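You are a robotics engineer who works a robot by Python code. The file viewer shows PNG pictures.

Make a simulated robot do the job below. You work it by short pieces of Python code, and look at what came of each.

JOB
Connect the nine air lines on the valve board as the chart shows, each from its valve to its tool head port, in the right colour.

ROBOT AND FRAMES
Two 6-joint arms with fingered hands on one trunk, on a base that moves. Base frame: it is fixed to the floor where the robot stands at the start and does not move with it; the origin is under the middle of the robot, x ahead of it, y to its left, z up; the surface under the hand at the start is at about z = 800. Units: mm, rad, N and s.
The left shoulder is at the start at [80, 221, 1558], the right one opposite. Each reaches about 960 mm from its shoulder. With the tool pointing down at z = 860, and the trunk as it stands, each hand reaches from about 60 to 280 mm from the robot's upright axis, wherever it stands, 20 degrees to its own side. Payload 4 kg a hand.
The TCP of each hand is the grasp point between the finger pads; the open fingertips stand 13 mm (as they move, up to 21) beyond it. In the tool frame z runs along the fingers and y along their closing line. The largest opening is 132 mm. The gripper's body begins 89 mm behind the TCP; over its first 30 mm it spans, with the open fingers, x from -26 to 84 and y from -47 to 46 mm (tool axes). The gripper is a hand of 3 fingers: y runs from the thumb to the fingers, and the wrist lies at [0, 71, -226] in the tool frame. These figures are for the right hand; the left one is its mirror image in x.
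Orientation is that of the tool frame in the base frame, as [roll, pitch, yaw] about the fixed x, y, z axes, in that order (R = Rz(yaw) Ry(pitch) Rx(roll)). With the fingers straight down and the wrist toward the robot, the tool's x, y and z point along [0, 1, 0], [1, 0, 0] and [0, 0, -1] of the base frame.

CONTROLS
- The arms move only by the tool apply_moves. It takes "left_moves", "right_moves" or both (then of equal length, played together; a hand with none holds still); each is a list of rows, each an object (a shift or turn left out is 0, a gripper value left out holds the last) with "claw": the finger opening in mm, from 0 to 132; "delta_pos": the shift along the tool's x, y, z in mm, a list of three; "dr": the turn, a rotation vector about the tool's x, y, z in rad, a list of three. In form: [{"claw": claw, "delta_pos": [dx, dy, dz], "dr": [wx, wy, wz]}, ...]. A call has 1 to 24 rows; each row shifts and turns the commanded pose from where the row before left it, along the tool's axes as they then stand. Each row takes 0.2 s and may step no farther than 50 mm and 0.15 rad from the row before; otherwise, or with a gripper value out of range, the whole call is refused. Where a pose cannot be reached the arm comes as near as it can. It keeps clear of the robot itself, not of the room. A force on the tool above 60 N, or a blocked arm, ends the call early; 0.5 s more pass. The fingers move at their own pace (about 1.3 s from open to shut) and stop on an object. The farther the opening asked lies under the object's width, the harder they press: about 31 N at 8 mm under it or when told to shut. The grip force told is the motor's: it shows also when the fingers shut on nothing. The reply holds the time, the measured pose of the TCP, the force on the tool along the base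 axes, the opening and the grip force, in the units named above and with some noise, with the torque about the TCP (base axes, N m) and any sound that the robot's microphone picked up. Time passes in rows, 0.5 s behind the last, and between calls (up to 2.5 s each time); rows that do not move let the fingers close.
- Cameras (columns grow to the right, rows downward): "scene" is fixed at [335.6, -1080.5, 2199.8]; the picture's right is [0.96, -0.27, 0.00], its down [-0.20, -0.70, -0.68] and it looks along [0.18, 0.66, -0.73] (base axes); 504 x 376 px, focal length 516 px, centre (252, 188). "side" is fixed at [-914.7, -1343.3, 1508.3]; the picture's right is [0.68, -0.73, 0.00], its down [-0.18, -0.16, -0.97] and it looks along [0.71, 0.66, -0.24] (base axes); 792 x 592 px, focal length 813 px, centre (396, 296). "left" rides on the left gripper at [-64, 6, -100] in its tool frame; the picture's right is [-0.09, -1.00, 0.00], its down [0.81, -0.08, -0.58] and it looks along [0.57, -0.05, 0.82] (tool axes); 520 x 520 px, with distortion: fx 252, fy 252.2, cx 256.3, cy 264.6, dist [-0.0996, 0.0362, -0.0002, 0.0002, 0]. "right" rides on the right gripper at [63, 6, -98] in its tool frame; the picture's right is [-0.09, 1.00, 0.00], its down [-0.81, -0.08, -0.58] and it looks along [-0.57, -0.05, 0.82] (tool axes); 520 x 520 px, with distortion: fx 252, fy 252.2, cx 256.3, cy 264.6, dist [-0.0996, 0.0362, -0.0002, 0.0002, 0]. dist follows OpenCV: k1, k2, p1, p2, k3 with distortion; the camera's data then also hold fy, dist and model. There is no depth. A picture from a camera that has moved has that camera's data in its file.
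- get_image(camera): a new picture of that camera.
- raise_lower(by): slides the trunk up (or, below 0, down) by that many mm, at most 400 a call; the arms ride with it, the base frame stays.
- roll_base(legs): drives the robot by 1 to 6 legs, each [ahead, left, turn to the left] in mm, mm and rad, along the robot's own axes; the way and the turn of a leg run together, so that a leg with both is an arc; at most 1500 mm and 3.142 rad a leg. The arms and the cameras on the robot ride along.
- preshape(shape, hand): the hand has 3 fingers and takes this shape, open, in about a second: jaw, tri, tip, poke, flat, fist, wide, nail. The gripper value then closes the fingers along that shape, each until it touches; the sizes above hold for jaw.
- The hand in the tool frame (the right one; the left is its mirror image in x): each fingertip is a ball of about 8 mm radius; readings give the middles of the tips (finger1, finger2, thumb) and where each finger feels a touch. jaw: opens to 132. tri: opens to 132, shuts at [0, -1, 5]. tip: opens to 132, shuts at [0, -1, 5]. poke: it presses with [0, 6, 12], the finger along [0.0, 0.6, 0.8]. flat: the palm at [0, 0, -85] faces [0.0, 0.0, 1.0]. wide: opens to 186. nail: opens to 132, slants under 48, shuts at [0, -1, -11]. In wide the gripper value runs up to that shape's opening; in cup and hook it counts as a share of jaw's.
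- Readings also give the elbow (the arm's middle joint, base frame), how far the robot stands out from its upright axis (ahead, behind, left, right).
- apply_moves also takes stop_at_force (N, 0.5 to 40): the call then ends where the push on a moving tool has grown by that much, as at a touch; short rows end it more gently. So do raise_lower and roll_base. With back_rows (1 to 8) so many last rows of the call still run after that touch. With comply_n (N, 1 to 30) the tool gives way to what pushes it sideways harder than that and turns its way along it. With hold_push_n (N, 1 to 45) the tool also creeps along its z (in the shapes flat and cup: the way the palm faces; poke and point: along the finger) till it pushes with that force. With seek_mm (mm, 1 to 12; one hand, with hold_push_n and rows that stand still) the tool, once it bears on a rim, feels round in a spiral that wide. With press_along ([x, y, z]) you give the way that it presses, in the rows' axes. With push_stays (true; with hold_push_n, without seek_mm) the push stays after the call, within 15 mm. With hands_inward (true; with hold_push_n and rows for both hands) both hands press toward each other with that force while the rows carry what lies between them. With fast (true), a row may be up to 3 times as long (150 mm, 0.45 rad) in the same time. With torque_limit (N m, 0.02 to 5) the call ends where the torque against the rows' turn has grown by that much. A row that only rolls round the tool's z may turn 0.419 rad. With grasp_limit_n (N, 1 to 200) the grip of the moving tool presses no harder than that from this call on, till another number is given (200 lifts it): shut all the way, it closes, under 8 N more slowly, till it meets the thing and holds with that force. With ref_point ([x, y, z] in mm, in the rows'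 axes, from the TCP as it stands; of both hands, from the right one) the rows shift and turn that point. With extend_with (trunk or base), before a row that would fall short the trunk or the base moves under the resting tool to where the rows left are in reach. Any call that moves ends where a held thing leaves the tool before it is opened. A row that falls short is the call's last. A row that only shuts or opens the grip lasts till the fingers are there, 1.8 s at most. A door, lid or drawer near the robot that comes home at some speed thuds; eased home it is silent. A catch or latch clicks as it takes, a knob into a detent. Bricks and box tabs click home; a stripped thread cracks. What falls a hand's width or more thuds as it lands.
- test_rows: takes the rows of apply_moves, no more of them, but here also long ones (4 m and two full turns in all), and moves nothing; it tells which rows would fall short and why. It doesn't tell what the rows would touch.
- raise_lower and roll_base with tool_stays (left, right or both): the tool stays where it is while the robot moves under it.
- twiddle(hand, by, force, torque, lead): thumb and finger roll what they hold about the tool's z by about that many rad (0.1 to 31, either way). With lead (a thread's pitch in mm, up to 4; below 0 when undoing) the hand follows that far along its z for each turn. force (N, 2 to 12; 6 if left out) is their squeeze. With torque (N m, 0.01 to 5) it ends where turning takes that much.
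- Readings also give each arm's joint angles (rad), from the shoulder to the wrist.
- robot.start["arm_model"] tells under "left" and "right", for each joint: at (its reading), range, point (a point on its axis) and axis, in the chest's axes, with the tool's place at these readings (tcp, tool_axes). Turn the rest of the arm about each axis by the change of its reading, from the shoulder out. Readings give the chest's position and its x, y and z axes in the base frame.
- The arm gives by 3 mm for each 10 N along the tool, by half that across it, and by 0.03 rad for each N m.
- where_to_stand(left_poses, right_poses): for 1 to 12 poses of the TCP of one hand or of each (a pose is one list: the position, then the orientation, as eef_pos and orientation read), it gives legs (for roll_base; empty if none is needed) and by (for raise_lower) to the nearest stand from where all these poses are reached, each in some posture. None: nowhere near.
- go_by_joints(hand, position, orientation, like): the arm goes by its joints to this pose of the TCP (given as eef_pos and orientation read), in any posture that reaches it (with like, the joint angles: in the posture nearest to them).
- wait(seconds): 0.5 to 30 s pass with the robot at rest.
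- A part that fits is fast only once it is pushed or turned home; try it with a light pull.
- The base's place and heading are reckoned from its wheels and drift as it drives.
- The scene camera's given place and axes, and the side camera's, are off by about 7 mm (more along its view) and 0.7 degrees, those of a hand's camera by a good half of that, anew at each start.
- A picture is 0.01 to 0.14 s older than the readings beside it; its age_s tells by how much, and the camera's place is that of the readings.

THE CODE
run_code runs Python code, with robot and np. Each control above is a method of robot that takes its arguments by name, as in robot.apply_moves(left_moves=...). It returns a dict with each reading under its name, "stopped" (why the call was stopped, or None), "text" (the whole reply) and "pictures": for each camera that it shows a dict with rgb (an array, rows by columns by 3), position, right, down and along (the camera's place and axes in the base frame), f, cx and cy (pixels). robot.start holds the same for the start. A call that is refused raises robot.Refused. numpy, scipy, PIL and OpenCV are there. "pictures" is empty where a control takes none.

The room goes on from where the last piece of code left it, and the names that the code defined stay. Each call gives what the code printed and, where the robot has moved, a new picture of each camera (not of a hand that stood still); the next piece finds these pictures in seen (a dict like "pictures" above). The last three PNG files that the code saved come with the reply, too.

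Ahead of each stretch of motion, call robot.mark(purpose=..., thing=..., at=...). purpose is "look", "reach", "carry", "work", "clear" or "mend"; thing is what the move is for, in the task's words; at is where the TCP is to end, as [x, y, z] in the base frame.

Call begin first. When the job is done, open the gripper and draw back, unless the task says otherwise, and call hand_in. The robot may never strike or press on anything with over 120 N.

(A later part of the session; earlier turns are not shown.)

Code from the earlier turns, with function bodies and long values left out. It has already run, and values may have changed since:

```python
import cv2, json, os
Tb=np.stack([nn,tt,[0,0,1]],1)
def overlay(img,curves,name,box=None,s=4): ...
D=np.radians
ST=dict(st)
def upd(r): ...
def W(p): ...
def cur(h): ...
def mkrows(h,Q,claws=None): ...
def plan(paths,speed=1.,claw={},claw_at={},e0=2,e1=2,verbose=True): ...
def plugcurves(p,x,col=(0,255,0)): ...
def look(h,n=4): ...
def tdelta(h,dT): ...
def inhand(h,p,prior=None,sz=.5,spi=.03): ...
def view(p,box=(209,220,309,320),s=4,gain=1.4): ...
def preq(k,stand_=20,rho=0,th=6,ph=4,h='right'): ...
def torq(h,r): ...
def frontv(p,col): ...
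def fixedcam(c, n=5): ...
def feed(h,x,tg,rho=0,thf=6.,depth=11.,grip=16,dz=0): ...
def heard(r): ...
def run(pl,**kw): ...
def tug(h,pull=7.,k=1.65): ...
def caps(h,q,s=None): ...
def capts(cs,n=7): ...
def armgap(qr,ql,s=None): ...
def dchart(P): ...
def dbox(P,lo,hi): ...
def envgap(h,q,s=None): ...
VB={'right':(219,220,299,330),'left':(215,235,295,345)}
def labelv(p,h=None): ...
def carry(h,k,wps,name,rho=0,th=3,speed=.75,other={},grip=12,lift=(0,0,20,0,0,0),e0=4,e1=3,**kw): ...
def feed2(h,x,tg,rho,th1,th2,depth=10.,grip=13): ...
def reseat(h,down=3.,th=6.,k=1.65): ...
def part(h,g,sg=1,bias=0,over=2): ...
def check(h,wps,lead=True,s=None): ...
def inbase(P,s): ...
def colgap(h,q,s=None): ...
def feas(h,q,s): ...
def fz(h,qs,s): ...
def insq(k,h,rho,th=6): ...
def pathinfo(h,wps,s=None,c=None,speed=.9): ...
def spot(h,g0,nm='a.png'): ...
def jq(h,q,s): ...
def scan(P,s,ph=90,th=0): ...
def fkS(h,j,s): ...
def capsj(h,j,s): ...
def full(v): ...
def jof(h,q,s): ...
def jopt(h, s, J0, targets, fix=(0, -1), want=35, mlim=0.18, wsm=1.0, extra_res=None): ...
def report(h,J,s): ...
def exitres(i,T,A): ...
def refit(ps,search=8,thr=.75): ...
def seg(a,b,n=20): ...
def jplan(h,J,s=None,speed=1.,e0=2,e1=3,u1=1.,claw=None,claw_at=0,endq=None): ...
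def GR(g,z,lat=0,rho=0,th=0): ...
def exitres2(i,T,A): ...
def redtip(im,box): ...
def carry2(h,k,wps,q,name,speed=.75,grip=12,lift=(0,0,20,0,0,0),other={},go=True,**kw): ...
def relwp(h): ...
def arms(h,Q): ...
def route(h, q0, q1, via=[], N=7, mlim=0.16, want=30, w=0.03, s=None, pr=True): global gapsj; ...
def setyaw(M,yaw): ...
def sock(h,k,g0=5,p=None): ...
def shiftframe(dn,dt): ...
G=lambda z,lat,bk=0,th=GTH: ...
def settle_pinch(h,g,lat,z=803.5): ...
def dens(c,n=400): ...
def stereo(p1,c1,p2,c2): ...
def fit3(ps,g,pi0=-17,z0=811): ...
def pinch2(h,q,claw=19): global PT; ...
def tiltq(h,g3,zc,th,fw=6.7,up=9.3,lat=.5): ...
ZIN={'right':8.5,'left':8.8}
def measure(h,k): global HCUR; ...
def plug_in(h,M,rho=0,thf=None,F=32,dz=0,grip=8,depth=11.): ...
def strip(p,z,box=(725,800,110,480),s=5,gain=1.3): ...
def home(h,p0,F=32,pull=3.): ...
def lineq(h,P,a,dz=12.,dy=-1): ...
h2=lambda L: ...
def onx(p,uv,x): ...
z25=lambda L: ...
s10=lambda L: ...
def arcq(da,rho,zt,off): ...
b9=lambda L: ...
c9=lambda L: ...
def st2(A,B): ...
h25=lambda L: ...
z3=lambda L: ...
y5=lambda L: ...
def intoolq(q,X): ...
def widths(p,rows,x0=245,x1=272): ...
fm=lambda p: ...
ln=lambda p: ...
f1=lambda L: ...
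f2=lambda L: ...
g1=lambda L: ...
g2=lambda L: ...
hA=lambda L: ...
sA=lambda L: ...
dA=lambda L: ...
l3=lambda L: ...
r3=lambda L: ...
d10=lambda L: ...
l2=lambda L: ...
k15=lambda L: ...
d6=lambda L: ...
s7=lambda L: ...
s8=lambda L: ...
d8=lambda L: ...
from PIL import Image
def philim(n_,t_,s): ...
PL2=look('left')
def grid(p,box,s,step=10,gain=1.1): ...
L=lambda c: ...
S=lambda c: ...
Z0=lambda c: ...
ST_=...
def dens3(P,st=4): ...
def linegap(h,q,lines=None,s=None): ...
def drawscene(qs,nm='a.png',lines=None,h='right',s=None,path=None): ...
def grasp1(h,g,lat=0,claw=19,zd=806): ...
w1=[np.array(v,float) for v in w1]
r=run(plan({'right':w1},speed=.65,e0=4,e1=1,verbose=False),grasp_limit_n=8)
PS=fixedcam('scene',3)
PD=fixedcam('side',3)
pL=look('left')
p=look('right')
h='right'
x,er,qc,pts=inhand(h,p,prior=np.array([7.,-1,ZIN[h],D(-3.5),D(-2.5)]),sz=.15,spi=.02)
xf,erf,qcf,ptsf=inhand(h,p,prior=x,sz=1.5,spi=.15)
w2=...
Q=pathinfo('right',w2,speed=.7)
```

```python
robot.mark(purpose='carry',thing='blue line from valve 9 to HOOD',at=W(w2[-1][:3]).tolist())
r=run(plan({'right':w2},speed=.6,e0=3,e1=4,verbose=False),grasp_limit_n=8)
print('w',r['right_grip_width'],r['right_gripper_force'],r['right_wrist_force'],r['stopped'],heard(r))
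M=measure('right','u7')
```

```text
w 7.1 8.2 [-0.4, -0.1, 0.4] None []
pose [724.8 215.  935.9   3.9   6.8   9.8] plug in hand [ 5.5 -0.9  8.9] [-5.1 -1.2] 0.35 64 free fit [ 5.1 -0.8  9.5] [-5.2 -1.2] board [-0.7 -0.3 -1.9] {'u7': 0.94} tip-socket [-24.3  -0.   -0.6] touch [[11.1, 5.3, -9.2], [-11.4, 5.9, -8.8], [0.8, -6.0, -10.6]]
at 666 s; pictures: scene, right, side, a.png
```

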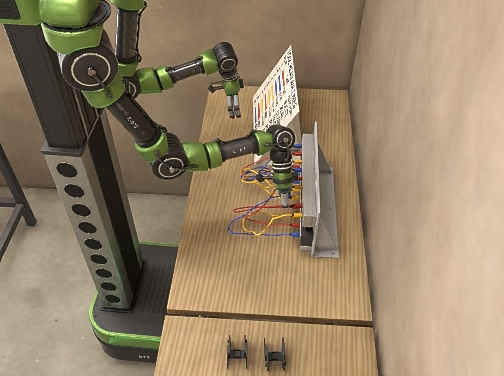

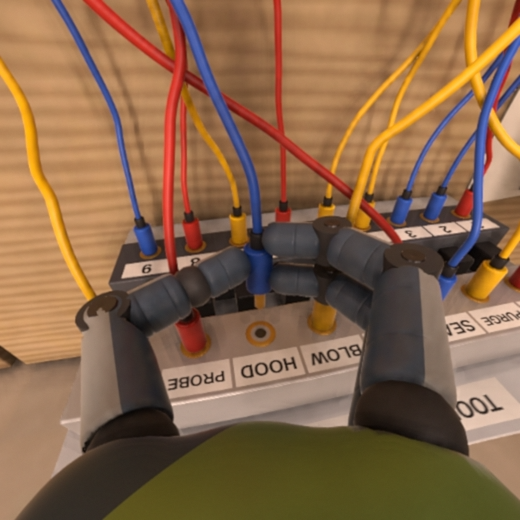

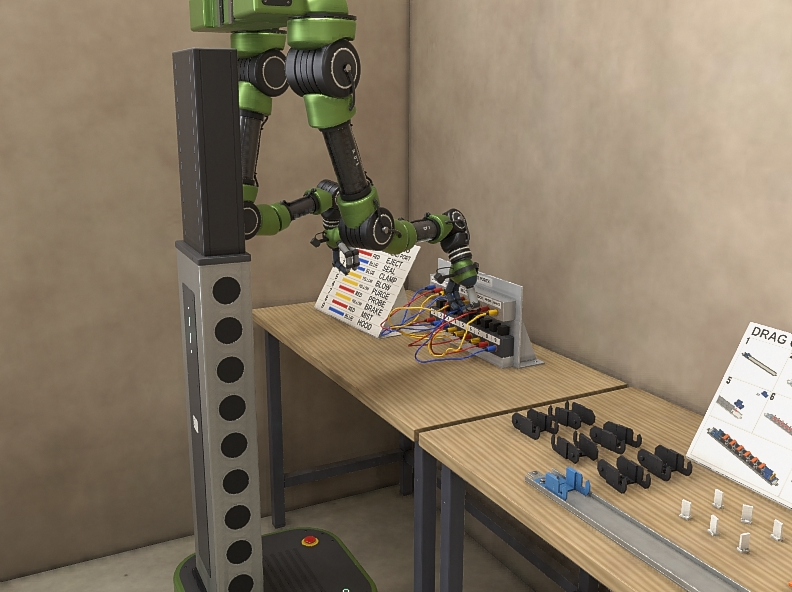

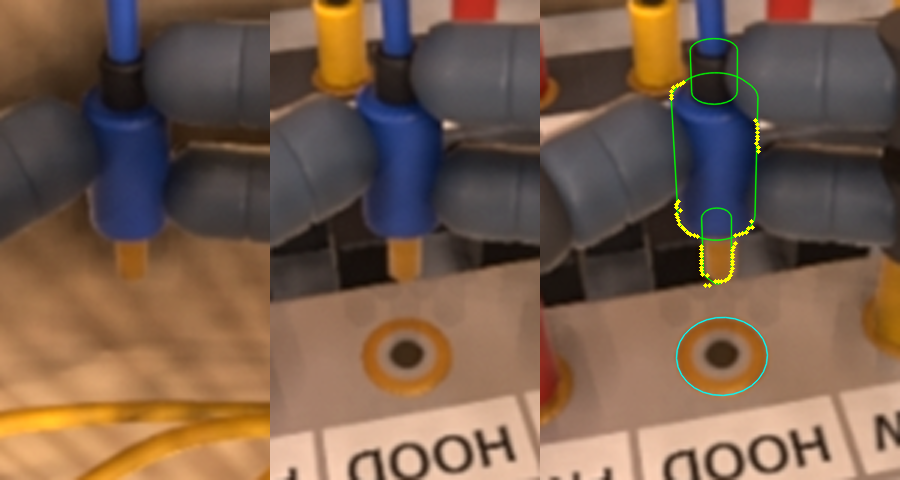

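```python
h='right'; x=M[0]
r,p=feed(h,x,M[1],rho=9.5,thf=2.5,dz=.6,grip=8,depth=11.)
adv=cur(h)[0]-(M[1][0]-x[0]-28.6); print('depth',round(adv,1),heard(r))
Image.fromarray(np.hstack([view(q_,VB[h],5,1.5) for q_ in(M[2],p)])).save('a.png')
PF=p
```

```text
fed [756.  214.  942.5   5.2   2.9   8.9] aim [759.4 213.7 939.8   5.2   3.3   9.2] F [-6.9  1.5  1.8] [-0.14 -0.   -0.01] w 6.9 gf 8.6 [[8.4, 5.6, -5.9], [-10.6, 5.1, -9.4], [0.3, -6.4, -11.3]] None
depth 8.0 []
at 668 s; pictures: scene, right, side, a.png
```

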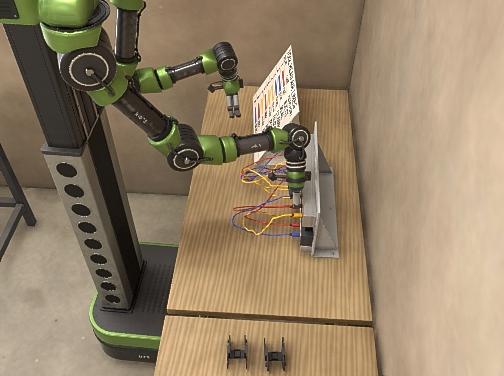

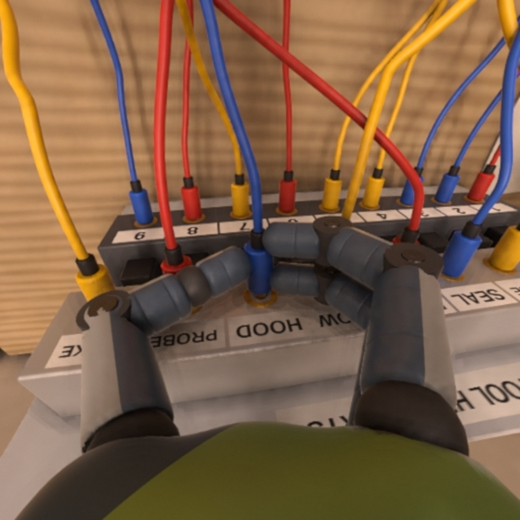

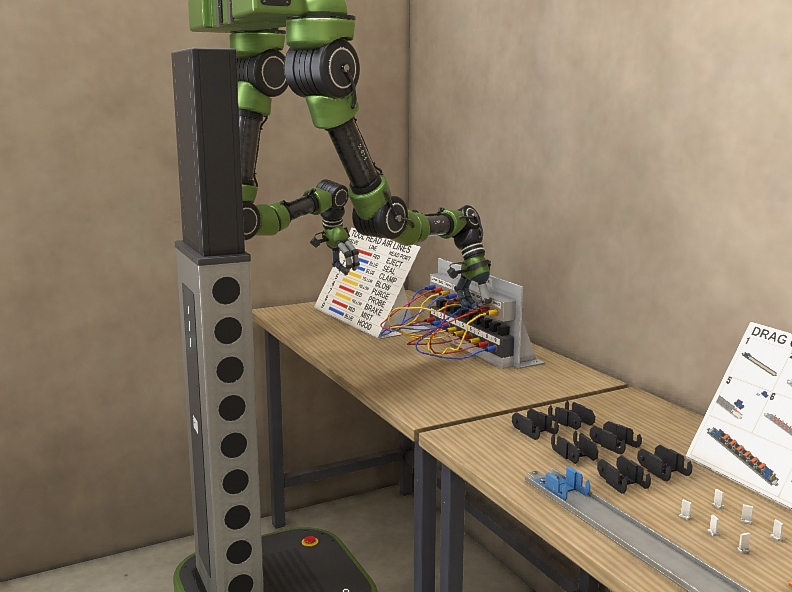

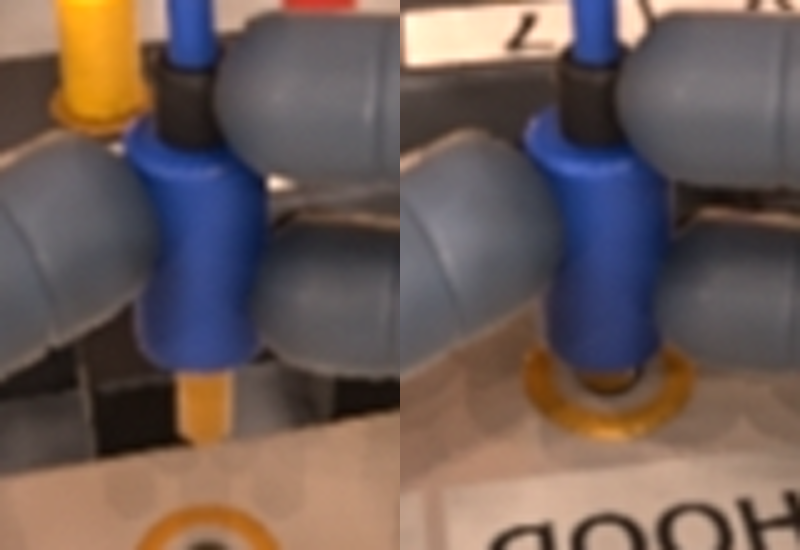

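```python
h='right'; c=cur(h); F0=-(Tb.T@np.array(ST[h+'_wrist_force']))[0]
def about(c,drho,ax_off=9.):
    # change the lean about the plug's axis (ax_off above the TCP)
    u0=np.array([0,-np.sin(D(c[5])),np.cos(D(c[5]))]); u1=np.array([0,-np.sin(D(c[5]+drho)),np.cos(D(c[5]+drho))])
    return np.r_[c[:3]+ax_off*(u0-u1),c[3],c[4],c[5]+drho]
q1=c+[-F0/1.65+.3,0,0,0,0,0]; q2=about(q1,-3.)+[0,0,-3.5,0,1.5,0]
robot.mark(purpose='work',thing='blue plug into HOOD',at=W(c[:3]+[7,0,-3]).tolist())
r=upd(robot.apply_moves(right_moves=mkrows(h,[q1,q1,q1+(q2-q1)*.6,q2,q2,q2,q2],[None,14,None,None,None,0,None]),grasp_limit_n=14))
p=look(h); print('reseat',cur(h).round(1),'F',(Tb.T@np.array(r[h+'_wrist_force'])).round(1),torq(h,r),'w',r[h+'_grip_width'],'gf',r[h+'_gripper_force'],r.get(h+'_touch'),r[h+'_fingertips'],r['stopped'])
Image.fromarray(np.hstack([view(q_,(170,205,370,335),4,1.5) for q_ in(PF,p)])).save('a.png')
```

```text
reseat [755.1 212.7 940.6   5.3   4.8   6.3] F [0.8 0.5 6.7] [ 0.1  -0.05 -0.01] w 9.3 gf 14.0 [[12.0, 4.3, -10.1], [-11.3, 7.7, -11.0], [0.4, -6.0, -10.8]] [[11.9, 11.2, -11.3], [-12.4, 11.8, -12.3], [0.0, -12.3, -14.6]] None
at 671 s; pictures: scene, side, a.png
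```

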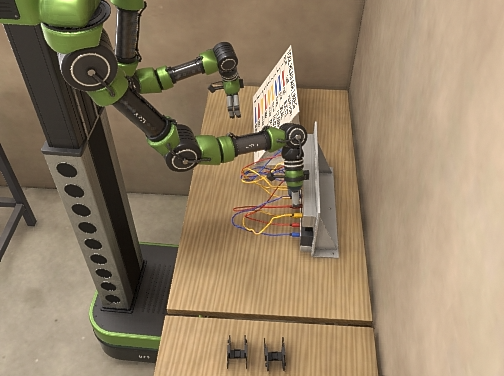

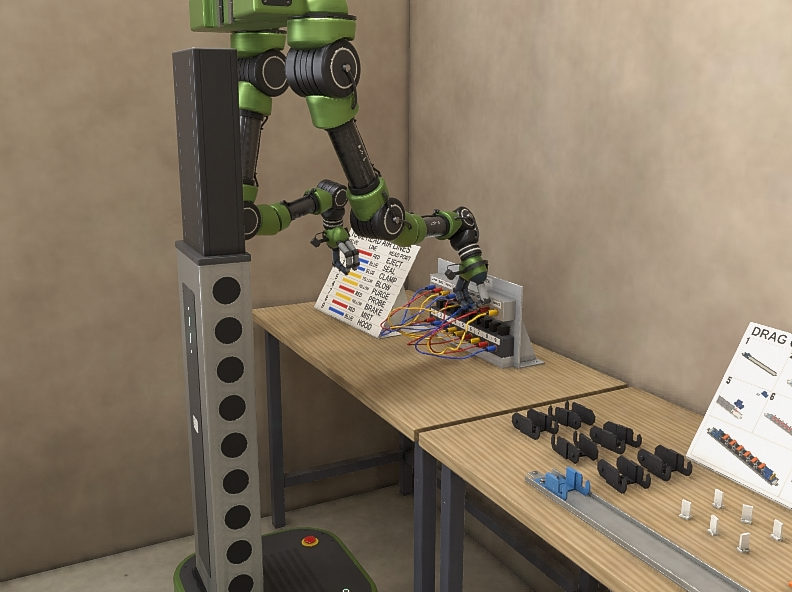

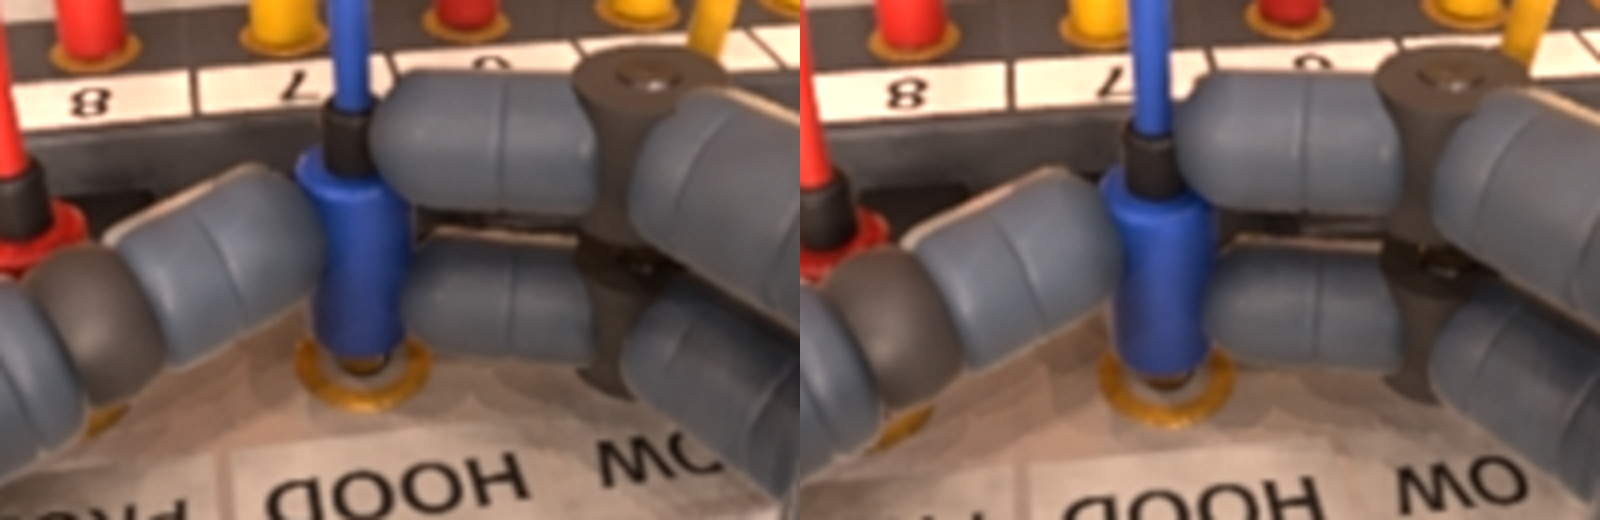

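```python
r=home('right',p,32,pull=4.)
```

```text
pressed [762.9 212.4 939.4   5.5   4.6   6.4] F [-26.8  -0.3  10.6] [ 0.2  -0.41  0.11] w 9.4 gf 22.4 [[11.7, 6.0, -10.9], [-11.1, 7.3, -11.2], [0.0, -5.4, -12.6]] None ['heard: snap'] label 331.7
tug 18.7 [760.9 212.6 939.4   5.2   5.    6.5] moved -2.0 F [ 6.  -1.7  8.3] w 9.4 gf 21.7 None [] label 310.3
at 674 s; pictures: scene, right, side, a.png
```

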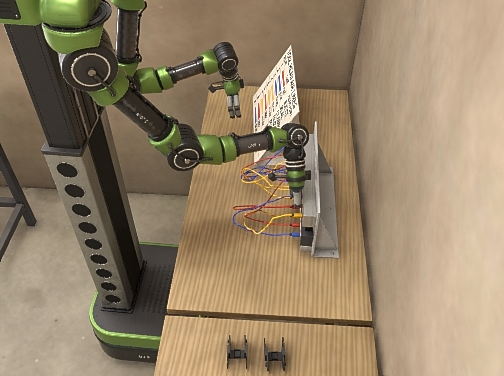

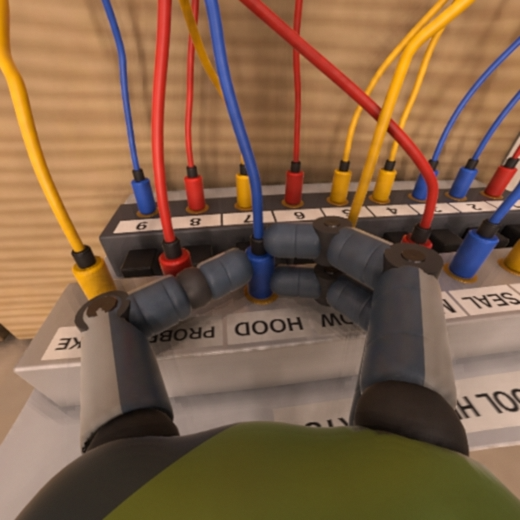

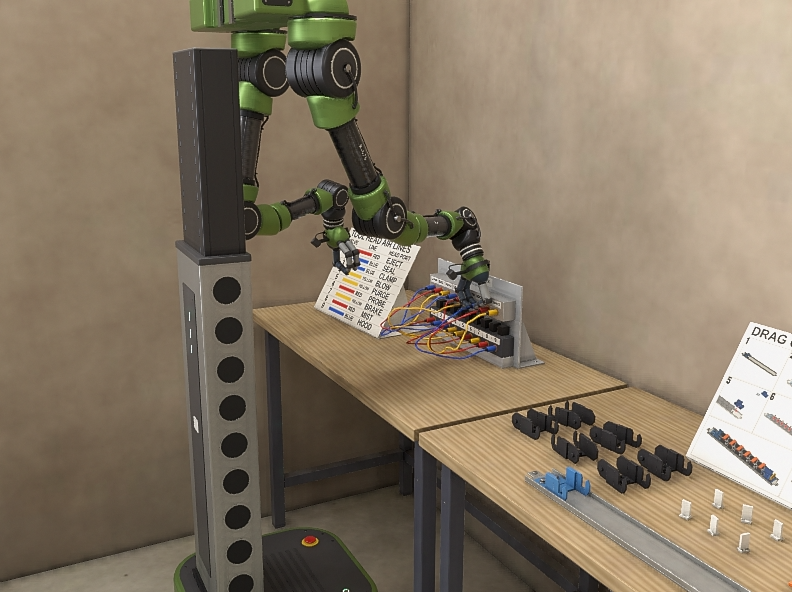

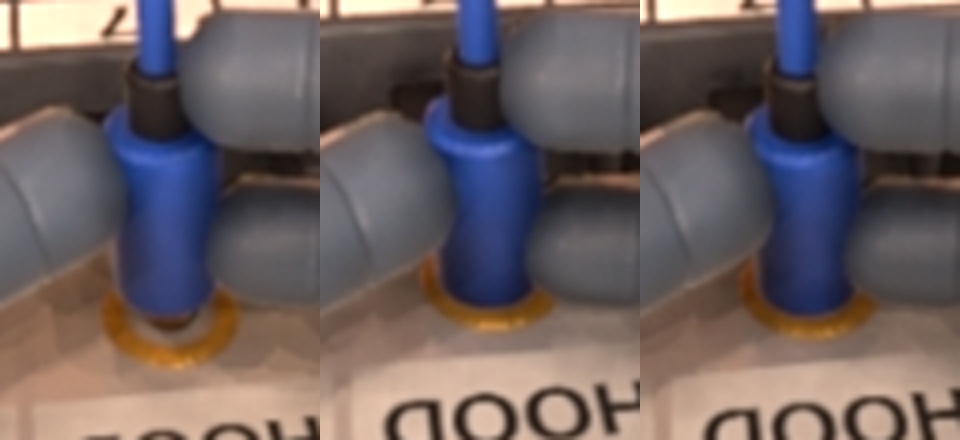

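```python
h='right'; c=cur(h)
w=[np.array(v,float) for v in [[755,210,968,5,6,7],[720,208,1000,4,9,14],[672,205,1015,2,11,22]]]
Q=pathinfo(h,w,speed=.7)
robot.mark(purpose='clear',thing='blue plug in HOOD',at=W(w[-1][:3]).tolist())
r=upd(robot.apply_moves(right_moves=[{'delta_pos':tdelta(h,[4,0,2.5])},{'claw':16},{'delta_pos':tdelta(h,[0,-.5,7])}]))
print(cur(h).round(1),Tb.T@np.array(r['right_wrist_force']),r['right_grip_width'],r.get('right_touch'),r['stopped'],heard(r))
if not r['stopped']:
    r=run(plan({h:w},speed=.7,e0=2,e1=3,claw={h:30},claw_at={h:3}))
print(cur(h).round(1),r['right_wrist_force'],heard(r))
def avglook(h,n=6):
    ps=[look(h) for _ in range(n)]; p=dict(ps[-1]); p['rgb']=np.mean([q['rgb'].astype(float) for q in ps],0).astype(np.uint8); return p
PE=avglook('right')
Image.fromarray(np.clip(PE['rgb']*1.3,0,255).astype(np.uint8)).resize((1400,1400),Image.LANCZOS).save('a.png')
Image.fromarray(np.vstack([strip(PE,950,s=4,gain=1.5),strip(PE,850,s=4,gain=1.5)])).save('b.png')
```

```text
margin [0.36, 0.31, 0.26, 0.23, 0.22, 0.22]
env [7, 13, 40, 72, 94, 105]
col [171, 170, 167, 164, 148, 140]
[762.9 213.3 944.1   5.4   4.6   6. ] [-0.417  0.597 -0.2  ] 17.4 [None, None, [0.8, -34.8, -13.8]] None []
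right rows 7 margins [0.35, 0.31, 0.26, 0.23, 0.22, 0.21, 0.21]
[ 670.7  205.  1016.1    1.8   10.9   21.9] [0.4, 0.1, -0.2] []
at 677 s; pictures: scene, right, side, a.png, b.png
```

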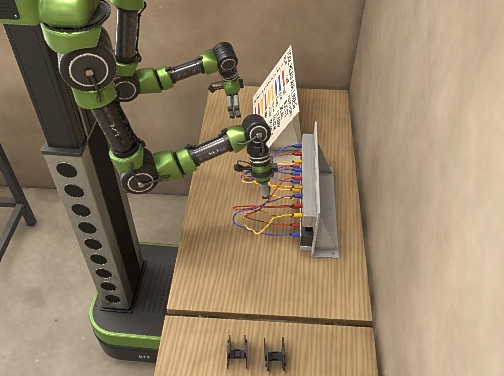

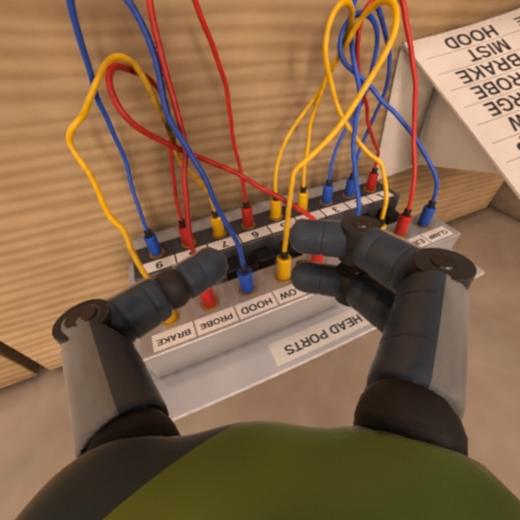

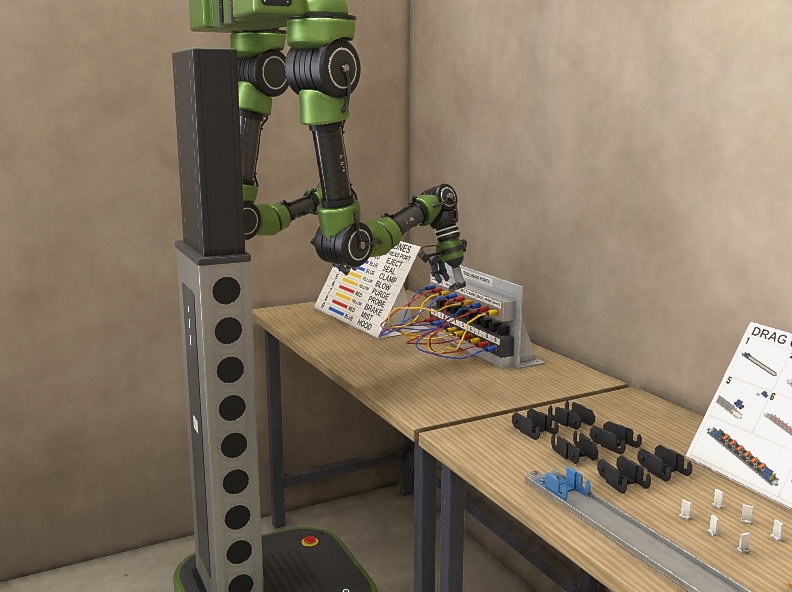

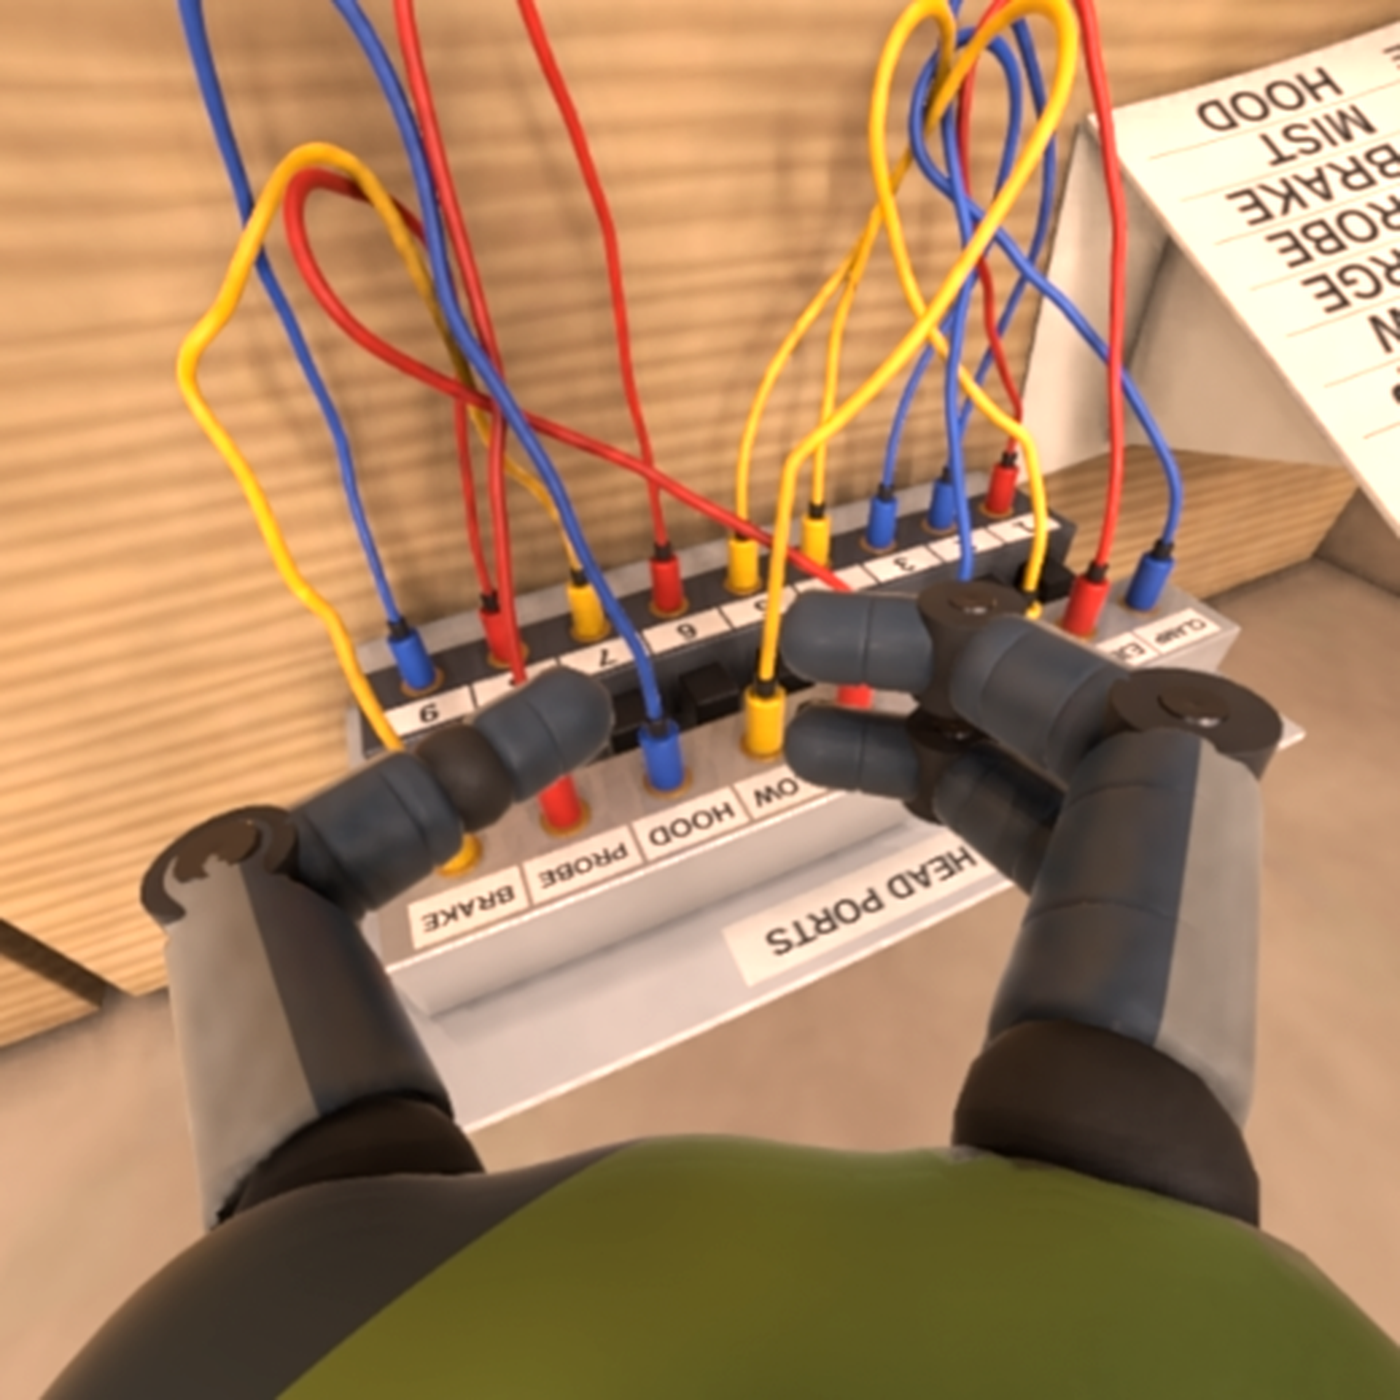

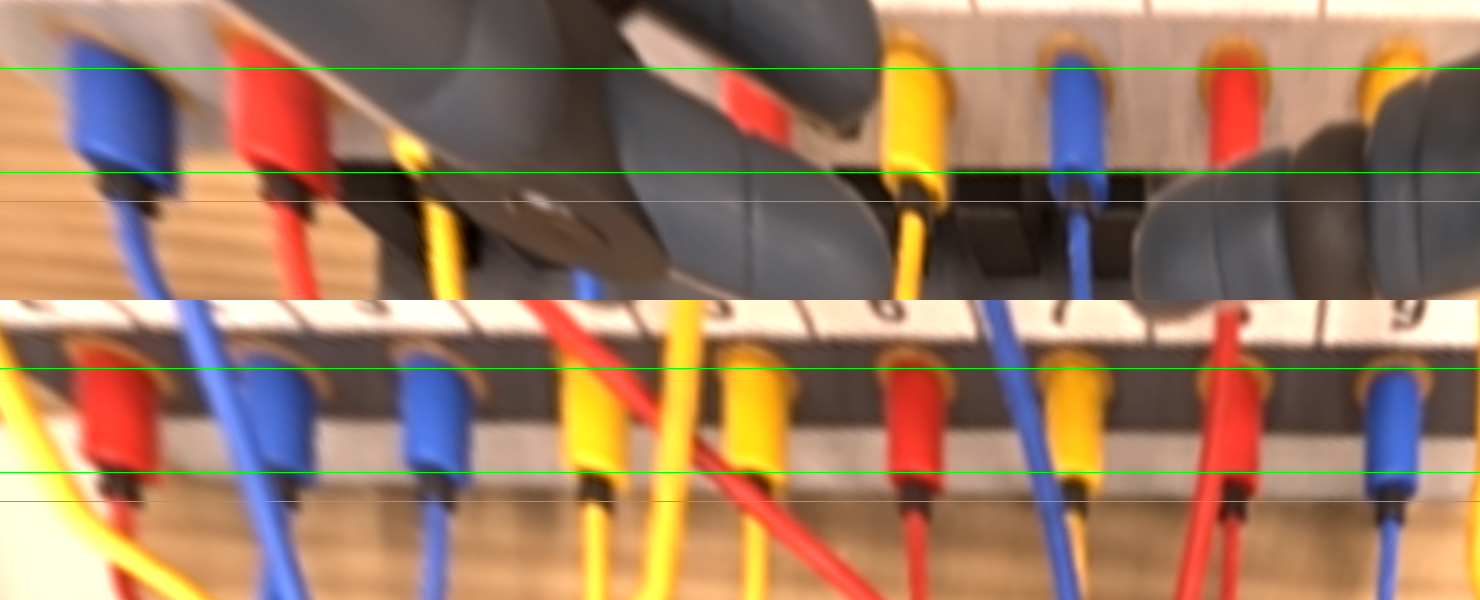

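```python
wr=[np.array([635,205,1020,6,13,24.])]; wl=[np.array([530,545,1000,0,10,-25.])]
Q=pathinfo('right',wr,speed=.3)
robot.mark(purpose='clear',thing='valve board',at=W(wr[-1][:3]).tolist())
pl=plan({'right':wr},speed=.2,e0=2,e1=2,claw={'right':132},claw_at={'right':0})
rows=pl['right'][1]; print(len(rows))
r=upd(robot.apply_moves(right_moves=rows,left_moves=[{'claw':90}]+[{}]*(len(rows)-1)))
print(cur('right').round(1),r['right_grip_width'],r['left_grip_width'],r['stopped'],heard(r))
PE2=avglook('right',8)
Image.fromarray(np.clip(PE2['rgb']*1.3,0,255).astype(np.uint8)).resize((1400,1400),Image.LANCZOS).save('a.png')
Image.fromarray(np.vstack([strip(PE2,950,s=4,gain=1.5),strip(PE2,850,s=4,gain=1.5)])).save('b.png')
```

```text
margin [0.21, 0.22, 0.23, 0.24, 0.24]
env [111, 119, 131, 139, 142]
col [136, 131, 123, 119, 117]
right rows 6 margins [0.21, 0.22, 0.22, 0.23, 0.24, 0.24]
6
[ 637.2  206.2 1020.6    6.2   13.4   24. ] 131.2 88.8 None []
at 679 s; pictures: scene, right, left, side, a.png, b.png
```

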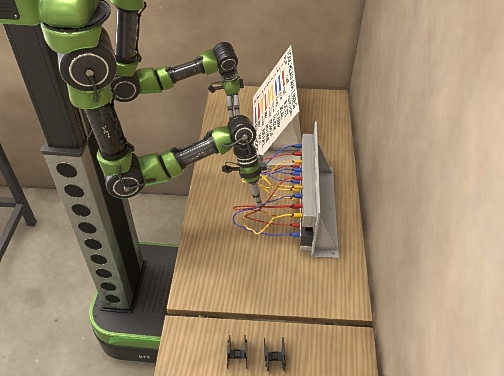

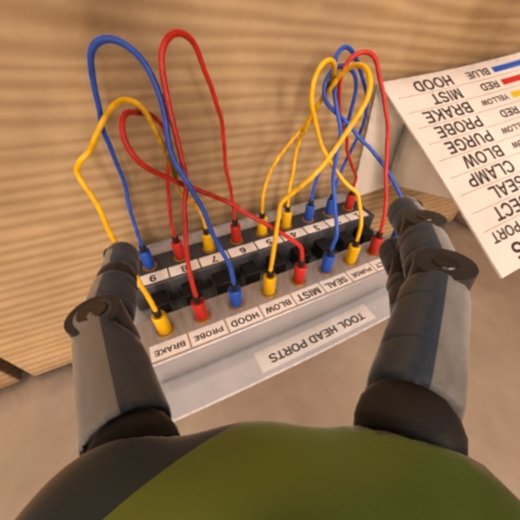

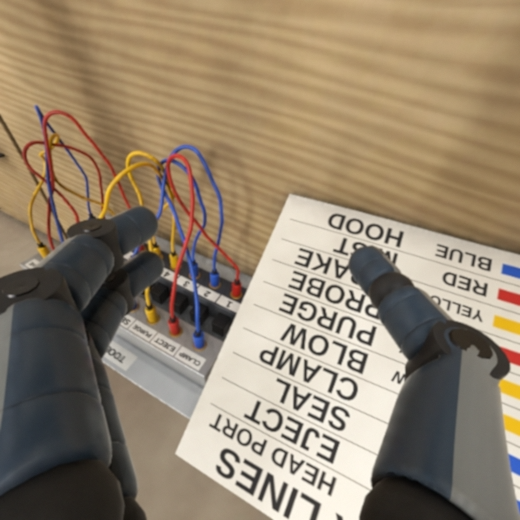

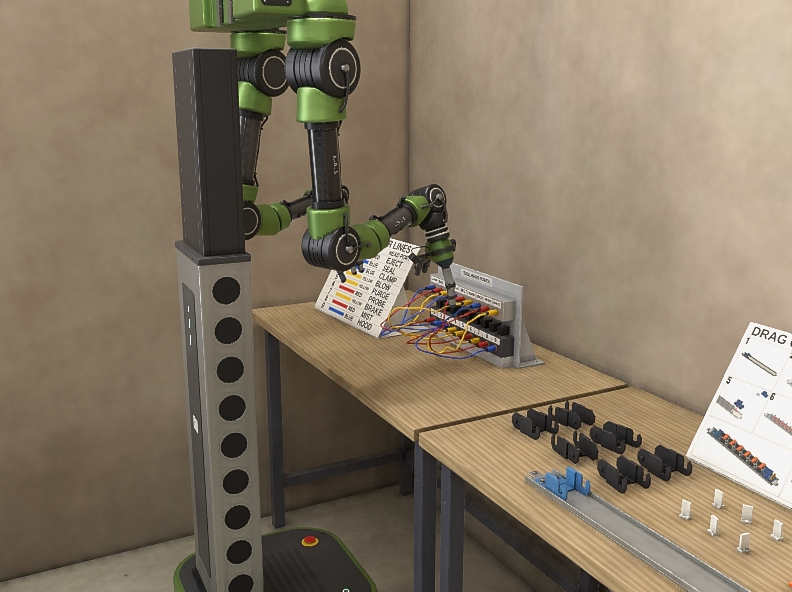

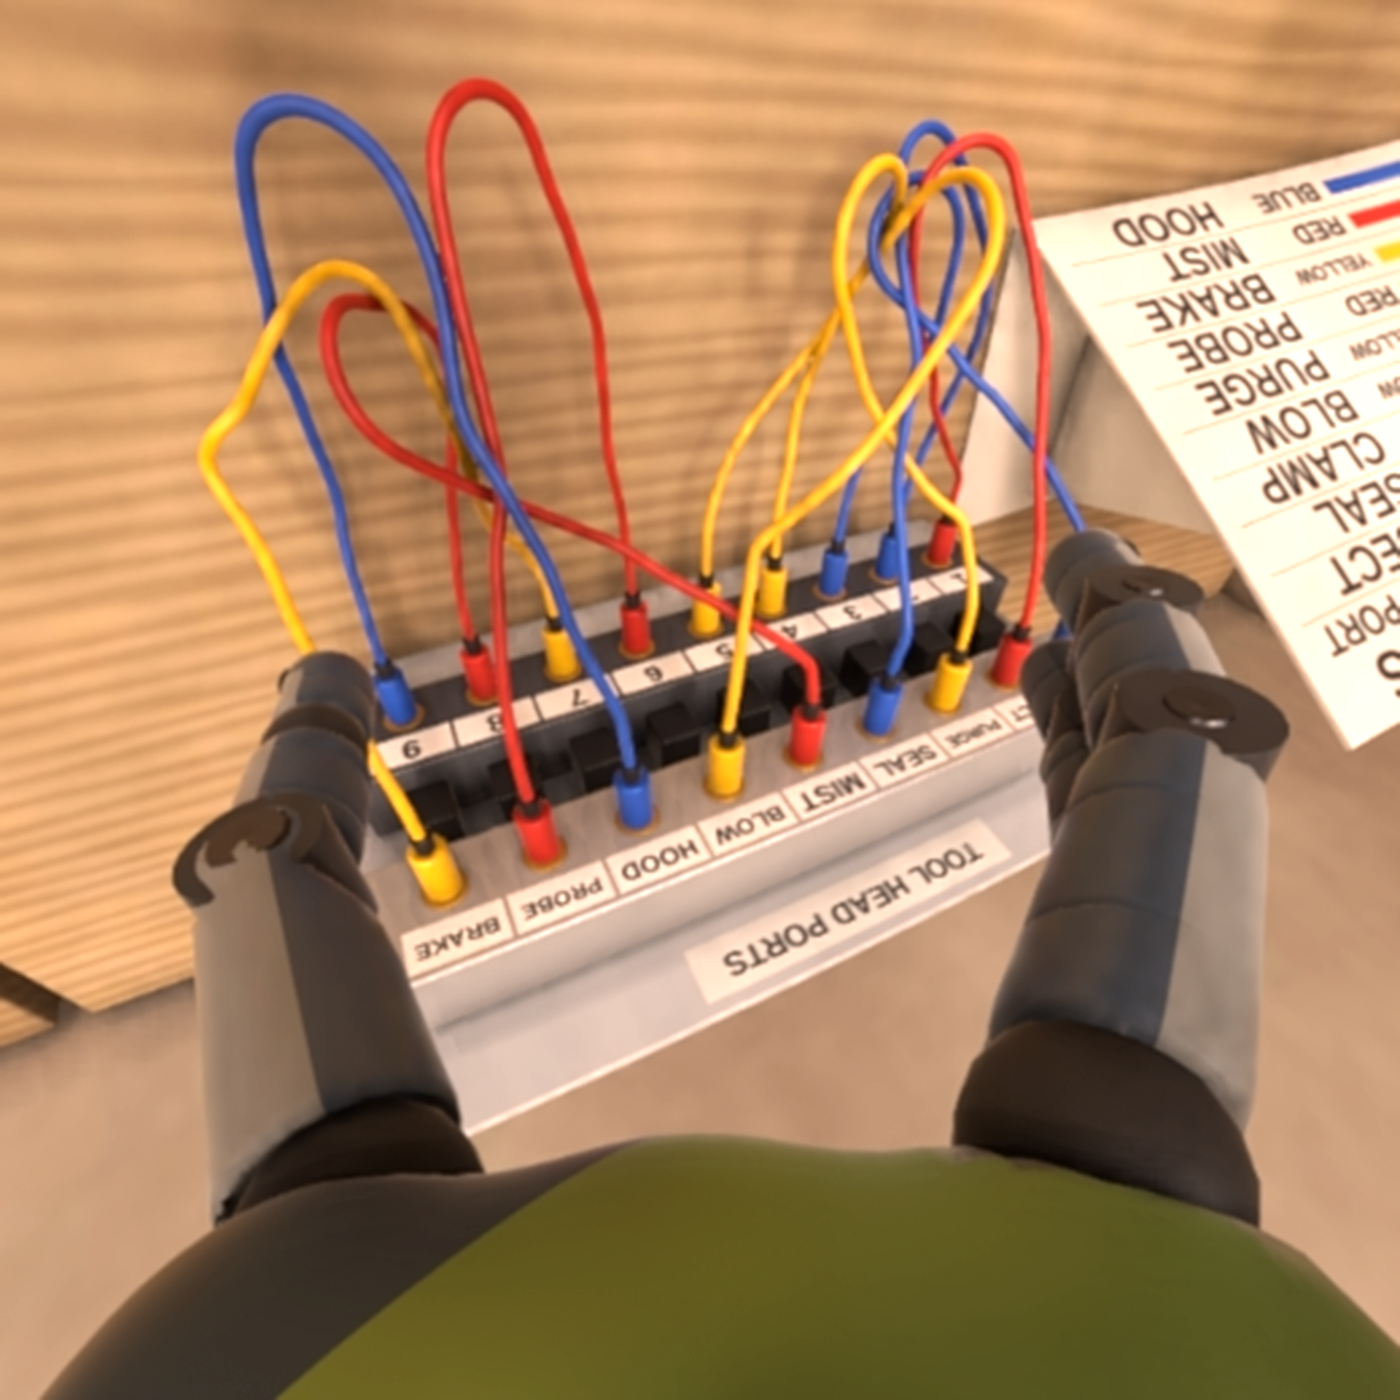

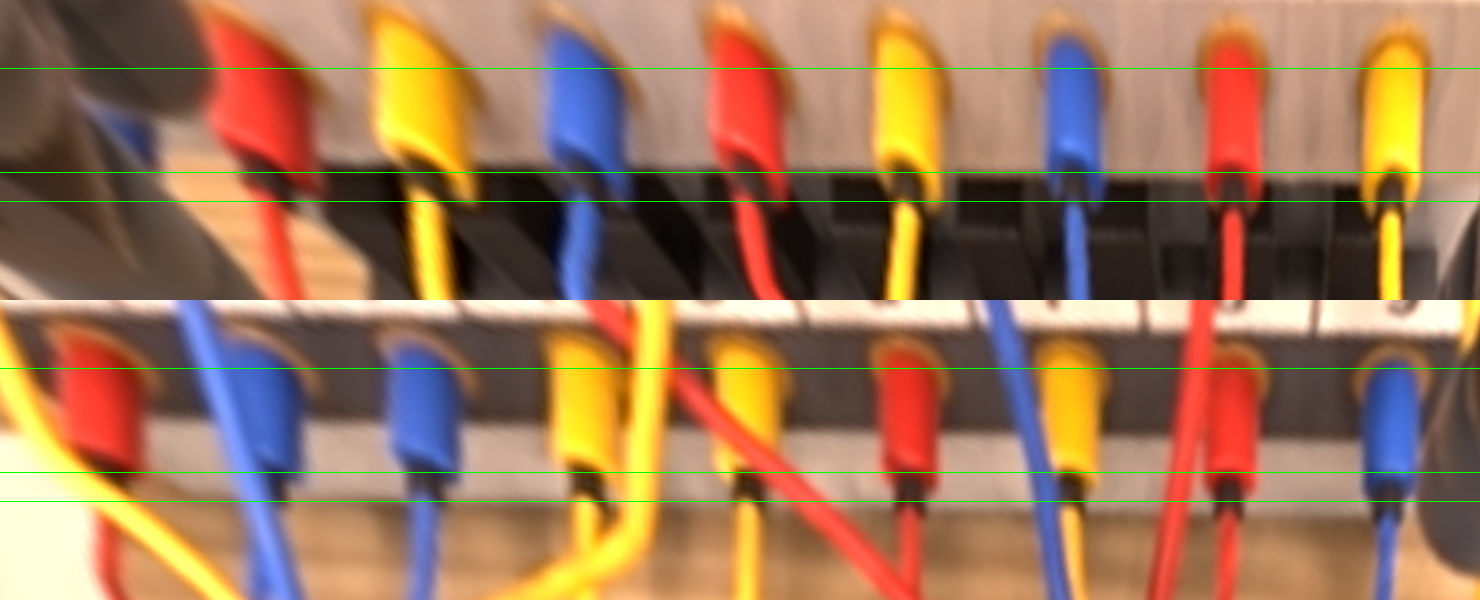

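```python
PE2=avglook('right',16); PLf=avglook('left',16)
def zoom(p,box,s,gain=1.0): 
    a=np.clip(p['rgb'][box[1]:box[3],box[0]:box[2]].astype(np.float32)*gain,0,255)
    a=cv2.resize(a,None,fx=s,fy=s,interpolation=cv2.INTER_LANCZOS4); b=cv2.GaussianBlur(a,(0,0),s*.9); return np.clip(a+1.0*(a-b),0,255).astype(np.uint8)
Image.fromarray(np.hstack([zoom(PE2,(255,35,385,215),7,1.1),zoom(PE,(265,0,405,180),7,1.1)])).save('a.png')
Image.fromarray(zoom(PL2,(265,10,400,225),7,1.0)).save('b.png')
Image.fromarray(zoom(PLf,(90,130,240,300),8,1.1)).save('c.png')
```

```text
at 679 s; pictures: a.png, b.png, c.png
```

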